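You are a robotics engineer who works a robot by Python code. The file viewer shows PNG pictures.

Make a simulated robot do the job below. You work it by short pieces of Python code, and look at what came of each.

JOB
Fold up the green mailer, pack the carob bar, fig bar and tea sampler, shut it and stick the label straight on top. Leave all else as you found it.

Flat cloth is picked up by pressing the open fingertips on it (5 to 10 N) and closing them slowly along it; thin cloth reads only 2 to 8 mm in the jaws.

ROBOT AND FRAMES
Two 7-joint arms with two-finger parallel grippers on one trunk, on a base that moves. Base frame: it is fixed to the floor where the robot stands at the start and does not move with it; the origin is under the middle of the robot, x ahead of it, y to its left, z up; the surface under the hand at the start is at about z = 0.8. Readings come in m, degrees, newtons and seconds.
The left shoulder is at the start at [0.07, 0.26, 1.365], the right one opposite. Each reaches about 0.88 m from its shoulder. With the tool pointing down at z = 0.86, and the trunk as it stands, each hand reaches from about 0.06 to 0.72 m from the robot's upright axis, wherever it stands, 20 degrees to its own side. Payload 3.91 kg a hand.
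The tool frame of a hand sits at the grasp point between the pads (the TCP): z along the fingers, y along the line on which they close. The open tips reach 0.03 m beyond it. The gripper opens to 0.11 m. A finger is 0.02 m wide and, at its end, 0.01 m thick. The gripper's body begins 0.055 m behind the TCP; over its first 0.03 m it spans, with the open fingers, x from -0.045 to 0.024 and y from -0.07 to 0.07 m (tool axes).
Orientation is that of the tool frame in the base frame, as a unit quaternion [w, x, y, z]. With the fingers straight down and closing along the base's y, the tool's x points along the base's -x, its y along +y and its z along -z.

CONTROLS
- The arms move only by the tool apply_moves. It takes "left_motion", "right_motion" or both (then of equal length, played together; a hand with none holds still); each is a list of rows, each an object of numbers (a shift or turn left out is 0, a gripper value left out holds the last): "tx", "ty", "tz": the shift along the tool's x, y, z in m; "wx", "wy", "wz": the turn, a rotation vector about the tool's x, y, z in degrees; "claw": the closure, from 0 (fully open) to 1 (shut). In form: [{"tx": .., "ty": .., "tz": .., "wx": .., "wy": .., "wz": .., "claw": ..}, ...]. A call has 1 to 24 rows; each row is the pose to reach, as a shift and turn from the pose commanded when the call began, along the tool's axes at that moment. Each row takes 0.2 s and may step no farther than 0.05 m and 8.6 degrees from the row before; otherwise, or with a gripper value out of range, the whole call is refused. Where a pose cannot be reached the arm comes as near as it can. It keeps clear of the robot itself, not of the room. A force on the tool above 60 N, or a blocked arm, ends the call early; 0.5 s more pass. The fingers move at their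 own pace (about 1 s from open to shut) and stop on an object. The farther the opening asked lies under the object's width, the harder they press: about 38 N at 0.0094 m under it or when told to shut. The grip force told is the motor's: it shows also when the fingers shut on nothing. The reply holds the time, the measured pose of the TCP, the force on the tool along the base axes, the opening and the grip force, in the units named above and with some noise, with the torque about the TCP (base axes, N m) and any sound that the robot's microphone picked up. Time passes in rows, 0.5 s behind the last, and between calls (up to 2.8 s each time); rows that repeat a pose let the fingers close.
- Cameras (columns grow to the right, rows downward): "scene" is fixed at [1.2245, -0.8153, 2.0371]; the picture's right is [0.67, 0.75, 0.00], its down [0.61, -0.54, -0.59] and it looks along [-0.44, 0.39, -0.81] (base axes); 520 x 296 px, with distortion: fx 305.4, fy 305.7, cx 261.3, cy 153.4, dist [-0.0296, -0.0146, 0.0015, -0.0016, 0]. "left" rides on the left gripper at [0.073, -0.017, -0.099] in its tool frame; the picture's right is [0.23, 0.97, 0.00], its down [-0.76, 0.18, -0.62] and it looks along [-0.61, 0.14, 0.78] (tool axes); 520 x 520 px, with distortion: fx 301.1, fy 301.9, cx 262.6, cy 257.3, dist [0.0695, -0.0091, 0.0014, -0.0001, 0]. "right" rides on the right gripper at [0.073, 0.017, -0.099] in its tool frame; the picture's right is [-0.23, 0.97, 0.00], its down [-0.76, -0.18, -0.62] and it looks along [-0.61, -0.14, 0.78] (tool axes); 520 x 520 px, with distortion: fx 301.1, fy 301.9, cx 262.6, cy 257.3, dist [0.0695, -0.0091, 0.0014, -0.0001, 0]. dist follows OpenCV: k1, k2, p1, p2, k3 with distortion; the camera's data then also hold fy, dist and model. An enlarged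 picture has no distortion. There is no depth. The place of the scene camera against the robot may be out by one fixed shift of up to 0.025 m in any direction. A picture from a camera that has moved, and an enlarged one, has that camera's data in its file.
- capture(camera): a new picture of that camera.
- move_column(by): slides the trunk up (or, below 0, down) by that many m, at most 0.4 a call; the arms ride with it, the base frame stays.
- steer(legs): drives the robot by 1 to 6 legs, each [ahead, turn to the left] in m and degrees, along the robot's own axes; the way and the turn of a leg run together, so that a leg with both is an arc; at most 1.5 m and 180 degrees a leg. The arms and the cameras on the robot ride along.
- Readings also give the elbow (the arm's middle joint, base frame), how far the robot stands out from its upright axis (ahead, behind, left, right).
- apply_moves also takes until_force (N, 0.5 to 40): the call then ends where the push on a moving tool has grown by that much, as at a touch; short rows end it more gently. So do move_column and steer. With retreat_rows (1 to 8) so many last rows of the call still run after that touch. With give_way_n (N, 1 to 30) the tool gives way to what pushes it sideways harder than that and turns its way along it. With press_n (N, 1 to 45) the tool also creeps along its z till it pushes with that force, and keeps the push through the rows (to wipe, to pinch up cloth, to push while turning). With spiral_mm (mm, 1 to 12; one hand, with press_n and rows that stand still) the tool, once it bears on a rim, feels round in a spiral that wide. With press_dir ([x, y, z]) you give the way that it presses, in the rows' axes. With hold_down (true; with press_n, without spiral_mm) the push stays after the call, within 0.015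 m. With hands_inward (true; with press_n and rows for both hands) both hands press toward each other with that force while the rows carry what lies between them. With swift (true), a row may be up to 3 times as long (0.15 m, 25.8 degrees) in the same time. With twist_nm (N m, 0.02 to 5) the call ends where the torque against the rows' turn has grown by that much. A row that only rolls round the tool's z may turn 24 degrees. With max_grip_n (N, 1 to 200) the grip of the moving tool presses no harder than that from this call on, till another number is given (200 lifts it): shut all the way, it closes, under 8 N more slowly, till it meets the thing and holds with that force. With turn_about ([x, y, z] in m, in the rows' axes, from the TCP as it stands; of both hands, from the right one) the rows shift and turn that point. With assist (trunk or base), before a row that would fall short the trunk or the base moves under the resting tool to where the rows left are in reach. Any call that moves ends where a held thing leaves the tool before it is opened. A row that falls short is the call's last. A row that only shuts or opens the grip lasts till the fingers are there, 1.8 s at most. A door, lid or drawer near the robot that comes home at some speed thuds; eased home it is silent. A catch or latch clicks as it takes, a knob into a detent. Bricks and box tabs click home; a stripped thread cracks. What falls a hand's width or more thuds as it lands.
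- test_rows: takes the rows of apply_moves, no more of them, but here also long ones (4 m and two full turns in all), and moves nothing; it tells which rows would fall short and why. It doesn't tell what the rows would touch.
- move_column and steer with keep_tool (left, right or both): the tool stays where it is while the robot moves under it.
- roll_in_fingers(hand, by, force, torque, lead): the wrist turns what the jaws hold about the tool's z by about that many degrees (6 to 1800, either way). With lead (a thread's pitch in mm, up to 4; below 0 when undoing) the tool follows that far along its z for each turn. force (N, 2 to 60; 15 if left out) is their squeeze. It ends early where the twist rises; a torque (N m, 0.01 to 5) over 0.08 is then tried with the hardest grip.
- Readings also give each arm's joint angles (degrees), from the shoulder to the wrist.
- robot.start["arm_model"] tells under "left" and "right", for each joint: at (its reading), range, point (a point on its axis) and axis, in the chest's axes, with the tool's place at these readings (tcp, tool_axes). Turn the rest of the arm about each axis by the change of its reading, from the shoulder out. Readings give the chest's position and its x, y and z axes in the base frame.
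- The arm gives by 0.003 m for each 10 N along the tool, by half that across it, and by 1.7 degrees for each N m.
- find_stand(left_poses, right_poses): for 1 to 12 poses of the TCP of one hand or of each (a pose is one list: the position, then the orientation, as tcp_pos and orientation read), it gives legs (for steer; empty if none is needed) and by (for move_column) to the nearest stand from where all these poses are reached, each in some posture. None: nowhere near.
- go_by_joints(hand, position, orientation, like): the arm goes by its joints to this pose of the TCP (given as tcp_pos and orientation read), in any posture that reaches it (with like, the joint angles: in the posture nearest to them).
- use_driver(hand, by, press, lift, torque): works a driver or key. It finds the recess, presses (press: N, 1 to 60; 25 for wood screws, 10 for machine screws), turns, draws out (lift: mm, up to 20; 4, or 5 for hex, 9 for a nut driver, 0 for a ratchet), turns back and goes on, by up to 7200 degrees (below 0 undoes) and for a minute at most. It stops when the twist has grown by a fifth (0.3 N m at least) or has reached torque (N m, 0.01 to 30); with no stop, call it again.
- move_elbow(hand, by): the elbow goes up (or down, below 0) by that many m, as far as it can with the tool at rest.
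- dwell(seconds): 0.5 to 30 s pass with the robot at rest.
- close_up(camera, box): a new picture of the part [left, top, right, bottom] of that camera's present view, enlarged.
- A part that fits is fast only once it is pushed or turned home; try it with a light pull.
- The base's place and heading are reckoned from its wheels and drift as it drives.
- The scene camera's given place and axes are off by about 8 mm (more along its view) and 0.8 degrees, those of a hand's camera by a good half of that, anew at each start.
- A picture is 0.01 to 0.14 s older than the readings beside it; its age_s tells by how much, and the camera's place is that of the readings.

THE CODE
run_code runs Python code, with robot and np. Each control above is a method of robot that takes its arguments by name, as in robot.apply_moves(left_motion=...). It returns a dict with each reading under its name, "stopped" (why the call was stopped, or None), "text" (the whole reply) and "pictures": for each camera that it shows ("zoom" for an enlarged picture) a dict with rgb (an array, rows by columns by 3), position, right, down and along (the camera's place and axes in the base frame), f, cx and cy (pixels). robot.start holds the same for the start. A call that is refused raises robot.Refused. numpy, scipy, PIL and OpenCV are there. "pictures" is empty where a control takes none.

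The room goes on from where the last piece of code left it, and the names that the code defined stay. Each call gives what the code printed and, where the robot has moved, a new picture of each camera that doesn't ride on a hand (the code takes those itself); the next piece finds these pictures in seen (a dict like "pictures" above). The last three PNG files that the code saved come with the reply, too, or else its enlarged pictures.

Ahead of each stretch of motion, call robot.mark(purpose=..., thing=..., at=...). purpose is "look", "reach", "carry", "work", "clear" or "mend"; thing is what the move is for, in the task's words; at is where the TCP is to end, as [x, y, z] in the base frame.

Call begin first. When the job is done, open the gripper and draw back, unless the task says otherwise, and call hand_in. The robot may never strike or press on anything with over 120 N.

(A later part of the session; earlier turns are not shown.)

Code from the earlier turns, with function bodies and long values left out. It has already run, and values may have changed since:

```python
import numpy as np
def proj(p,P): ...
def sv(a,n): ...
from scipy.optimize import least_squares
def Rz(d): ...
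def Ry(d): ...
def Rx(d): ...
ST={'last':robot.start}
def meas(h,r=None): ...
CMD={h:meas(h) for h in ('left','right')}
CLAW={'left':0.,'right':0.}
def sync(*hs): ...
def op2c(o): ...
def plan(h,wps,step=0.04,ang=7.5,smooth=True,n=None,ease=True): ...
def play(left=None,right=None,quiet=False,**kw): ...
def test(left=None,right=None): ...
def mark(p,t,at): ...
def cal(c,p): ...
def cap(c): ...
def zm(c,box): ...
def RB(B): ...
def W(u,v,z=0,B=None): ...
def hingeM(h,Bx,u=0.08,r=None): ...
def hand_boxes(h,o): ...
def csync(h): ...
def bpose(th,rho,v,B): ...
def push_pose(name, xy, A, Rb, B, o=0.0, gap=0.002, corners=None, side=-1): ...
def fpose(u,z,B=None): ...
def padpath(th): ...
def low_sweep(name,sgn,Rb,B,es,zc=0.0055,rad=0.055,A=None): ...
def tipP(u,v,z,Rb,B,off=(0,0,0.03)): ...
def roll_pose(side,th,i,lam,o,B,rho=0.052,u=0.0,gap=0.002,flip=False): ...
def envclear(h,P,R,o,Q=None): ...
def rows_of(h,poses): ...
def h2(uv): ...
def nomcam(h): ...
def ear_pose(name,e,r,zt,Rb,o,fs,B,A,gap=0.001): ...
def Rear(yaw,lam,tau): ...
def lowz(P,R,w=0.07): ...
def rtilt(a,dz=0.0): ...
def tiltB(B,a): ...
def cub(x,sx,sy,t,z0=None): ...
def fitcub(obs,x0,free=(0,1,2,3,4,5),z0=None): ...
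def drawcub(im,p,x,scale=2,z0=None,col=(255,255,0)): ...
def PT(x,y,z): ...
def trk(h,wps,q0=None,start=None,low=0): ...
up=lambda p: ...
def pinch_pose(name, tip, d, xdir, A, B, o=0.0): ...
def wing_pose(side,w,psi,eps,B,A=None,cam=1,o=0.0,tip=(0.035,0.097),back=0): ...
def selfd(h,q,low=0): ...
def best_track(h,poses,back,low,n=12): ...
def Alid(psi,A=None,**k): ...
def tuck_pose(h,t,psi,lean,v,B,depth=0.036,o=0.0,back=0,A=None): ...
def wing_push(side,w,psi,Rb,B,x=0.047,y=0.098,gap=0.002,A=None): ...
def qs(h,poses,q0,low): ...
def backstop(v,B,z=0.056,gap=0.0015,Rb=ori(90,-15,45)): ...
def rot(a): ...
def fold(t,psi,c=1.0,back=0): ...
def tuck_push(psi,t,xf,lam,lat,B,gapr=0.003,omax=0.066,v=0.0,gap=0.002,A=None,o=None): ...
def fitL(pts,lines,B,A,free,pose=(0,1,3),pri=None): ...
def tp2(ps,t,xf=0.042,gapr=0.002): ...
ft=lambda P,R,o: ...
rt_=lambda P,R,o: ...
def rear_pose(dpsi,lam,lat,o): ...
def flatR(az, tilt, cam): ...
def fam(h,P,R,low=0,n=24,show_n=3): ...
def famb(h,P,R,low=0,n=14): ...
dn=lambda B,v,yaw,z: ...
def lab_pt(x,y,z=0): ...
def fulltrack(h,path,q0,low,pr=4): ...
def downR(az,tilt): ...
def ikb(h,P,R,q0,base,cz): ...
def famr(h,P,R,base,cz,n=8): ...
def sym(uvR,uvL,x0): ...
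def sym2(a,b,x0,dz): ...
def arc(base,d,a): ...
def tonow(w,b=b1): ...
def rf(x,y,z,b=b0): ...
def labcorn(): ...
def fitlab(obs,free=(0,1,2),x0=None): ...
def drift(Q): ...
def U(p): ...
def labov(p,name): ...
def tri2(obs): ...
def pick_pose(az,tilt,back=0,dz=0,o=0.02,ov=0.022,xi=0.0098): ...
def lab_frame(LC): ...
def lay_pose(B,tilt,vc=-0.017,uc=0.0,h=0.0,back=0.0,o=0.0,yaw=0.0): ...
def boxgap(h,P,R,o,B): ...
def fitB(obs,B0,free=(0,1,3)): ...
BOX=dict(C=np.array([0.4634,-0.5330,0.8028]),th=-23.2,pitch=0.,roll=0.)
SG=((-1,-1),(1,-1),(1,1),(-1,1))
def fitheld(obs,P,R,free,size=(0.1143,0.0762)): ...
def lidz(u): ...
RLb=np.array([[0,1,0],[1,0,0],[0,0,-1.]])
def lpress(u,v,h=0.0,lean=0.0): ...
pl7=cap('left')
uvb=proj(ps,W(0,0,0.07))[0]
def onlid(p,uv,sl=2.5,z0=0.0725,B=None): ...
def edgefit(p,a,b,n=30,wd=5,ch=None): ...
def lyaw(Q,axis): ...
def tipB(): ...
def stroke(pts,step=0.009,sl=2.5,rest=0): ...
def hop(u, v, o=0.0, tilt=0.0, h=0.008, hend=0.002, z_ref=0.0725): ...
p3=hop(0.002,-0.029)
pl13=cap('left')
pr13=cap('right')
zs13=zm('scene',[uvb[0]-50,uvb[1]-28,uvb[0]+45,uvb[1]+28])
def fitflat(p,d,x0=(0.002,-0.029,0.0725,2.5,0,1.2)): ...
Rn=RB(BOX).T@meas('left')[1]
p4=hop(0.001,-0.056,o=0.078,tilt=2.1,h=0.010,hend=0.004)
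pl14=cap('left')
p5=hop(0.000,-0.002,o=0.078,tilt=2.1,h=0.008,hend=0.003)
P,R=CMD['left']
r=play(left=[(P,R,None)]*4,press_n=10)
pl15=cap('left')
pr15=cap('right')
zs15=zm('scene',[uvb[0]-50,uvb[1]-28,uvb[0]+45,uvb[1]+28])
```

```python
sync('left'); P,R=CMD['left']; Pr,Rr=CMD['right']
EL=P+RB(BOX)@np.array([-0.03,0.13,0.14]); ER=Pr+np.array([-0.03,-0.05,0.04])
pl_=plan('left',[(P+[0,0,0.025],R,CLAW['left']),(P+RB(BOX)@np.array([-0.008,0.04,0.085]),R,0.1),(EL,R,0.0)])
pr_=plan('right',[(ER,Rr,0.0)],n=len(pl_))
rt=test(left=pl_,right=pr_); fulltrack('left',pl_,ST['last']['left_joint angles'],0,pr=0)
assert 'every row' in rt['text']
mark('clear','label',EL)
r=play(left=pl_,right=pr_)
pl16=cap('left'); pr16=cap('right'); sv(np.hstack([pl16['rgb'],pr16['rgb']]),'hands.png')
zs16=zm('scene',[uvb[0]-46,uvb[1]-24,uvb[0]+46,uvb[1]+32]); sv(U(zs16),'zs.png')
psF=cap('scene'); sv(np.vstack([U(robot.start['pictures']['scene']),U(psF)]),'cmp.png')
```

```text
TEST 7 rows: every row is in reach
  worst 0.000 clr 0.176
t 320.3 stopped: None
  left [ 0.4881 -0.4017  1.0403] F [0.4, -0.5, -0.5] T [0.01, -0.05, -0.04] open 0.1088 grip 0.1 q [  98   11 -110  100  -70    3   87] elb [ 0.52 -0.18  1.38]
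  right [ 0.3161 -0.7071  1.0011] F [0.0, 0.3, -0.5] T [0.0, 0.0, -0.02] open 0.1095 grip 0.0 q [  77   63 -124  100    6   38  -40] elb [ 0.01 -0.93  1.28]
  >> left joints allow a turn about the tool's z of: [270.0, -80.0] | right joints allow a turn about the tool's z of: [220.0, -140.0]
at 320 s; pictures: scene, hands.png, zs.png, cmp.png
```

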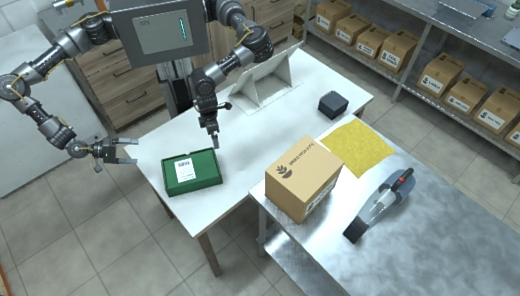

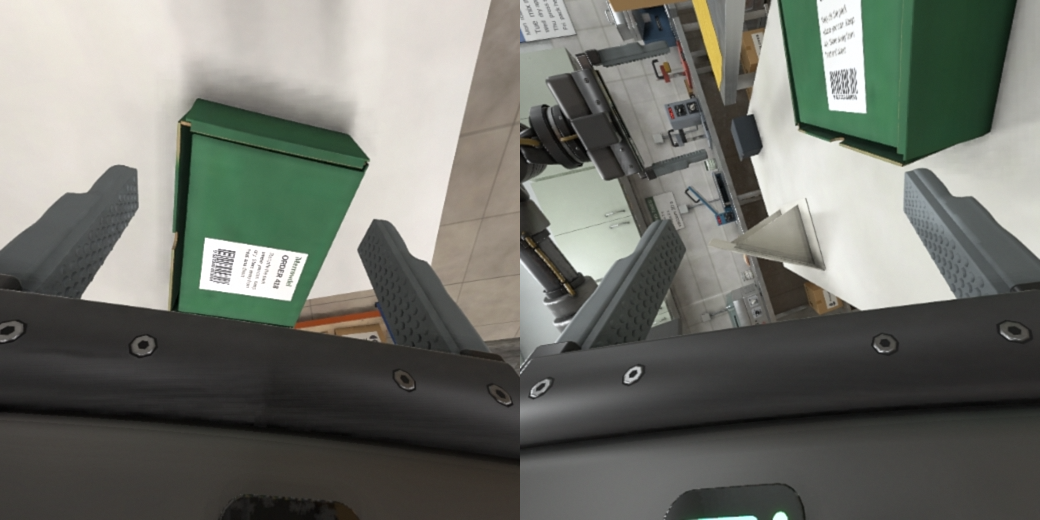

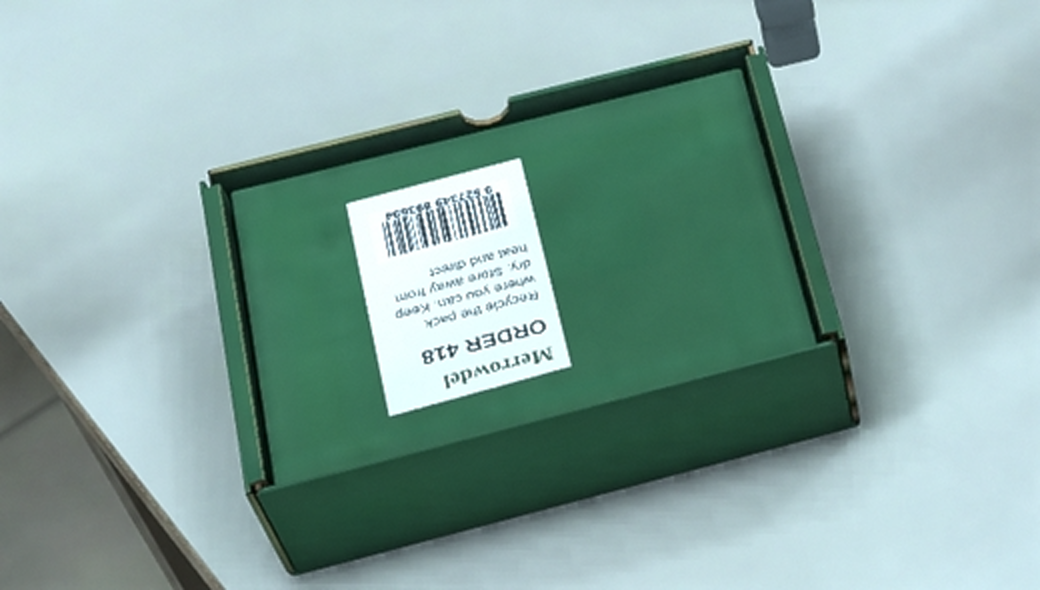

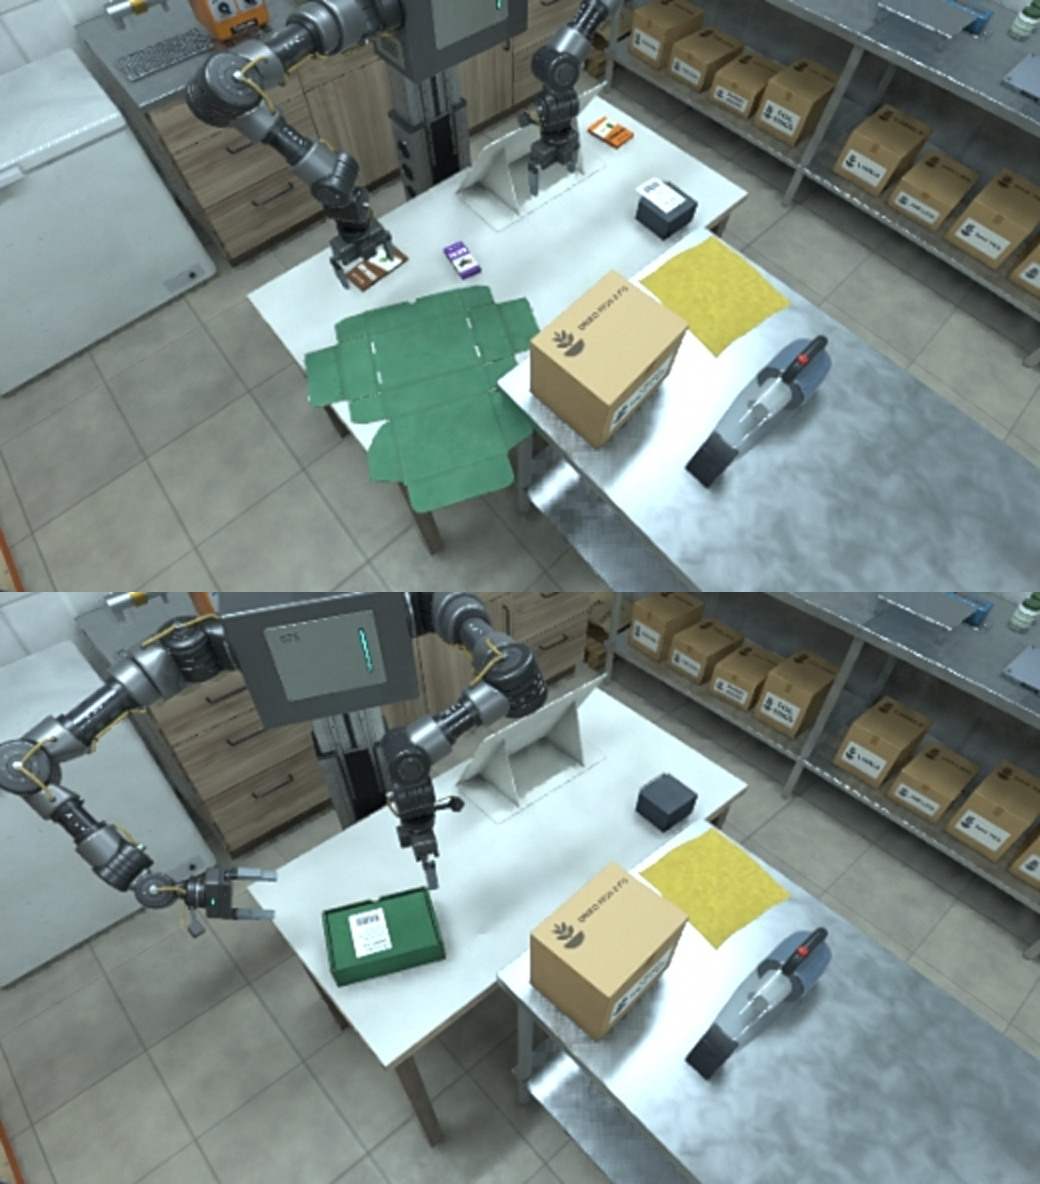

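```python
print('lab left ',lyaw([onlid(zs16,u_) for u_ in edgefit(zs16,(523,166),(569,360),wd=3)],'u'))
print('lab right',lyaw([onlid(zs16,u_) for u_ in edgefit(zs16,(348,211),(388,408),wd=3)],'u'))
print('lab back ',lyaw([onlid(zs16,u_) for u_ in edgefit(zs16,(397,413),(563,369),wd=2.5)],'v'))
print('lab front',lyaw([onlid(zs16,u_) for u_ in edgefit(zs16,(355,202),(514,160),wd=2.5)],'v'))
print('wall L',lyaw([onlid(zs16,u_,0,0.076) for u_ in edgefit(zs16,(775,85),(812,225),wd=3)],'u'))
print('lid front',lyaw([onlid(zs16,u_) for u_ in edgefit(zs16,(240,189),(730,71),wd=2.5)],'v'))
for nm,p_,fw,lf in (('before',pl7,((212,5),(235,290)),((277,5),(285,250))),('after',pl15,None,None)):
    if fw: print(nm,'front wall',np.round([onlid(p_,u_,0,0.075)[0] for u_ in fw],4),'lid edge',np.round([onlid(p_,u_)[0] for u_ in lf],4))
zlF=zm('left',[160,90,380,330]); sv(U(zlF),'zlF.png'); zrF=zm('right',[250,0,500,180]); sv(U(zrF),'zrF.png')
```

```text
lab left  yaw 0.95 at 0.0075 rms 0.00005
lab right yaw 1.06 at -0.0685 rms 0.00007
lab back  yaw 0.85 at 0.0620 rms 0.00006
lab front yaw 0.81 at -0.0532 rms 0.00006
wall L yaw -0.09 at 0.1203 rms 0.00007
lid front yaw -0.36 at -0.0732 rms 0.00024
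before front wall [-0.0872 -0.0874] lid edge [-0.0761 -0.076 ]
at 320 s; pictures: zlF.png, zrF.png
```

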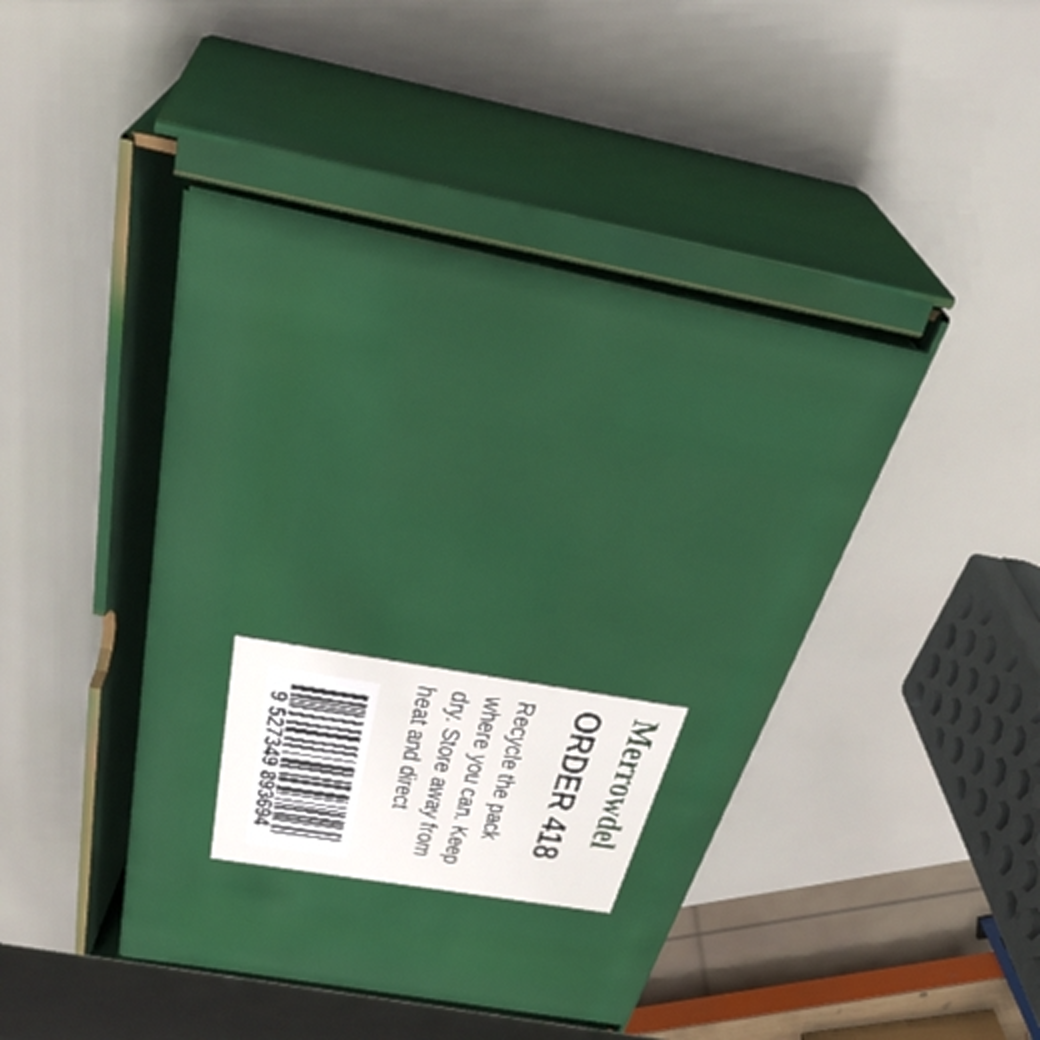

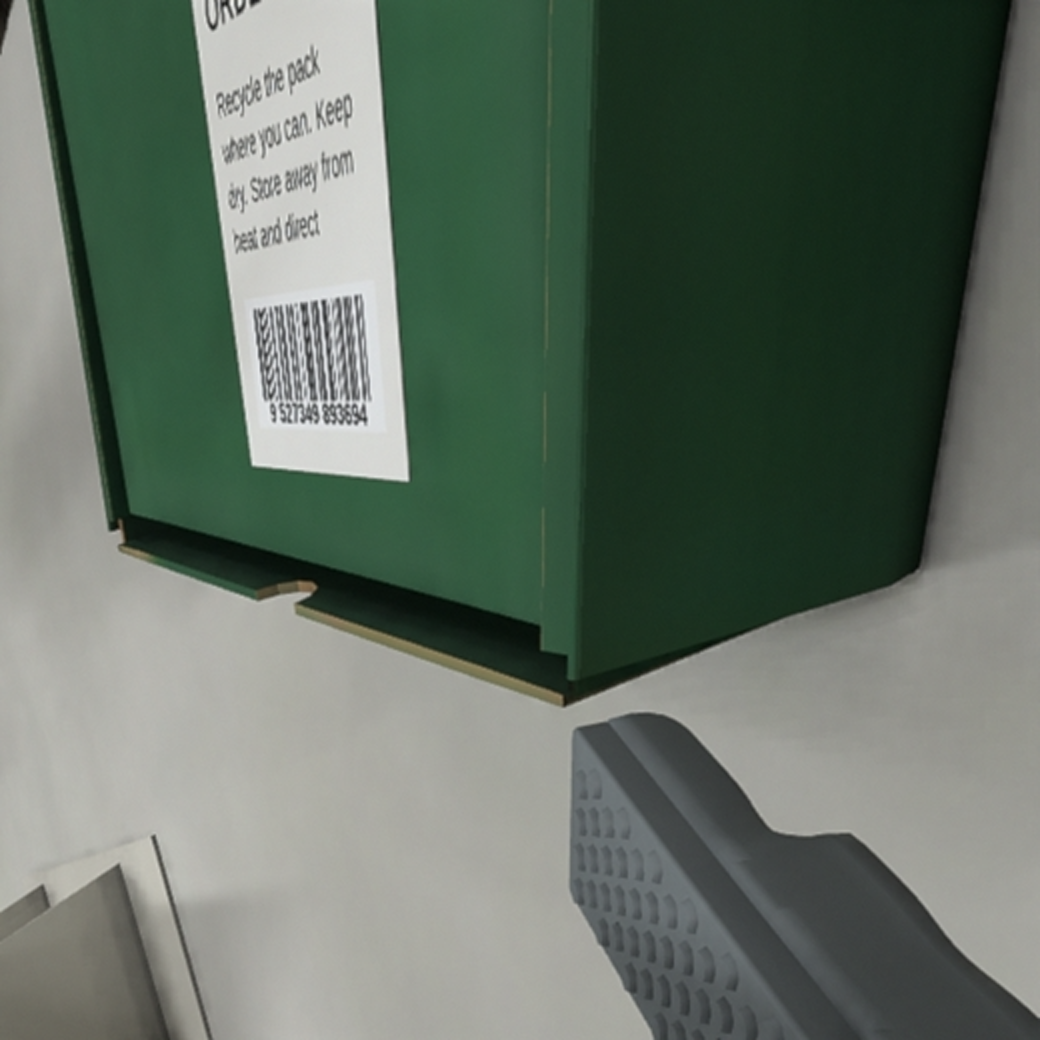

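Request:
hand_in()

```text
Handed in.
```

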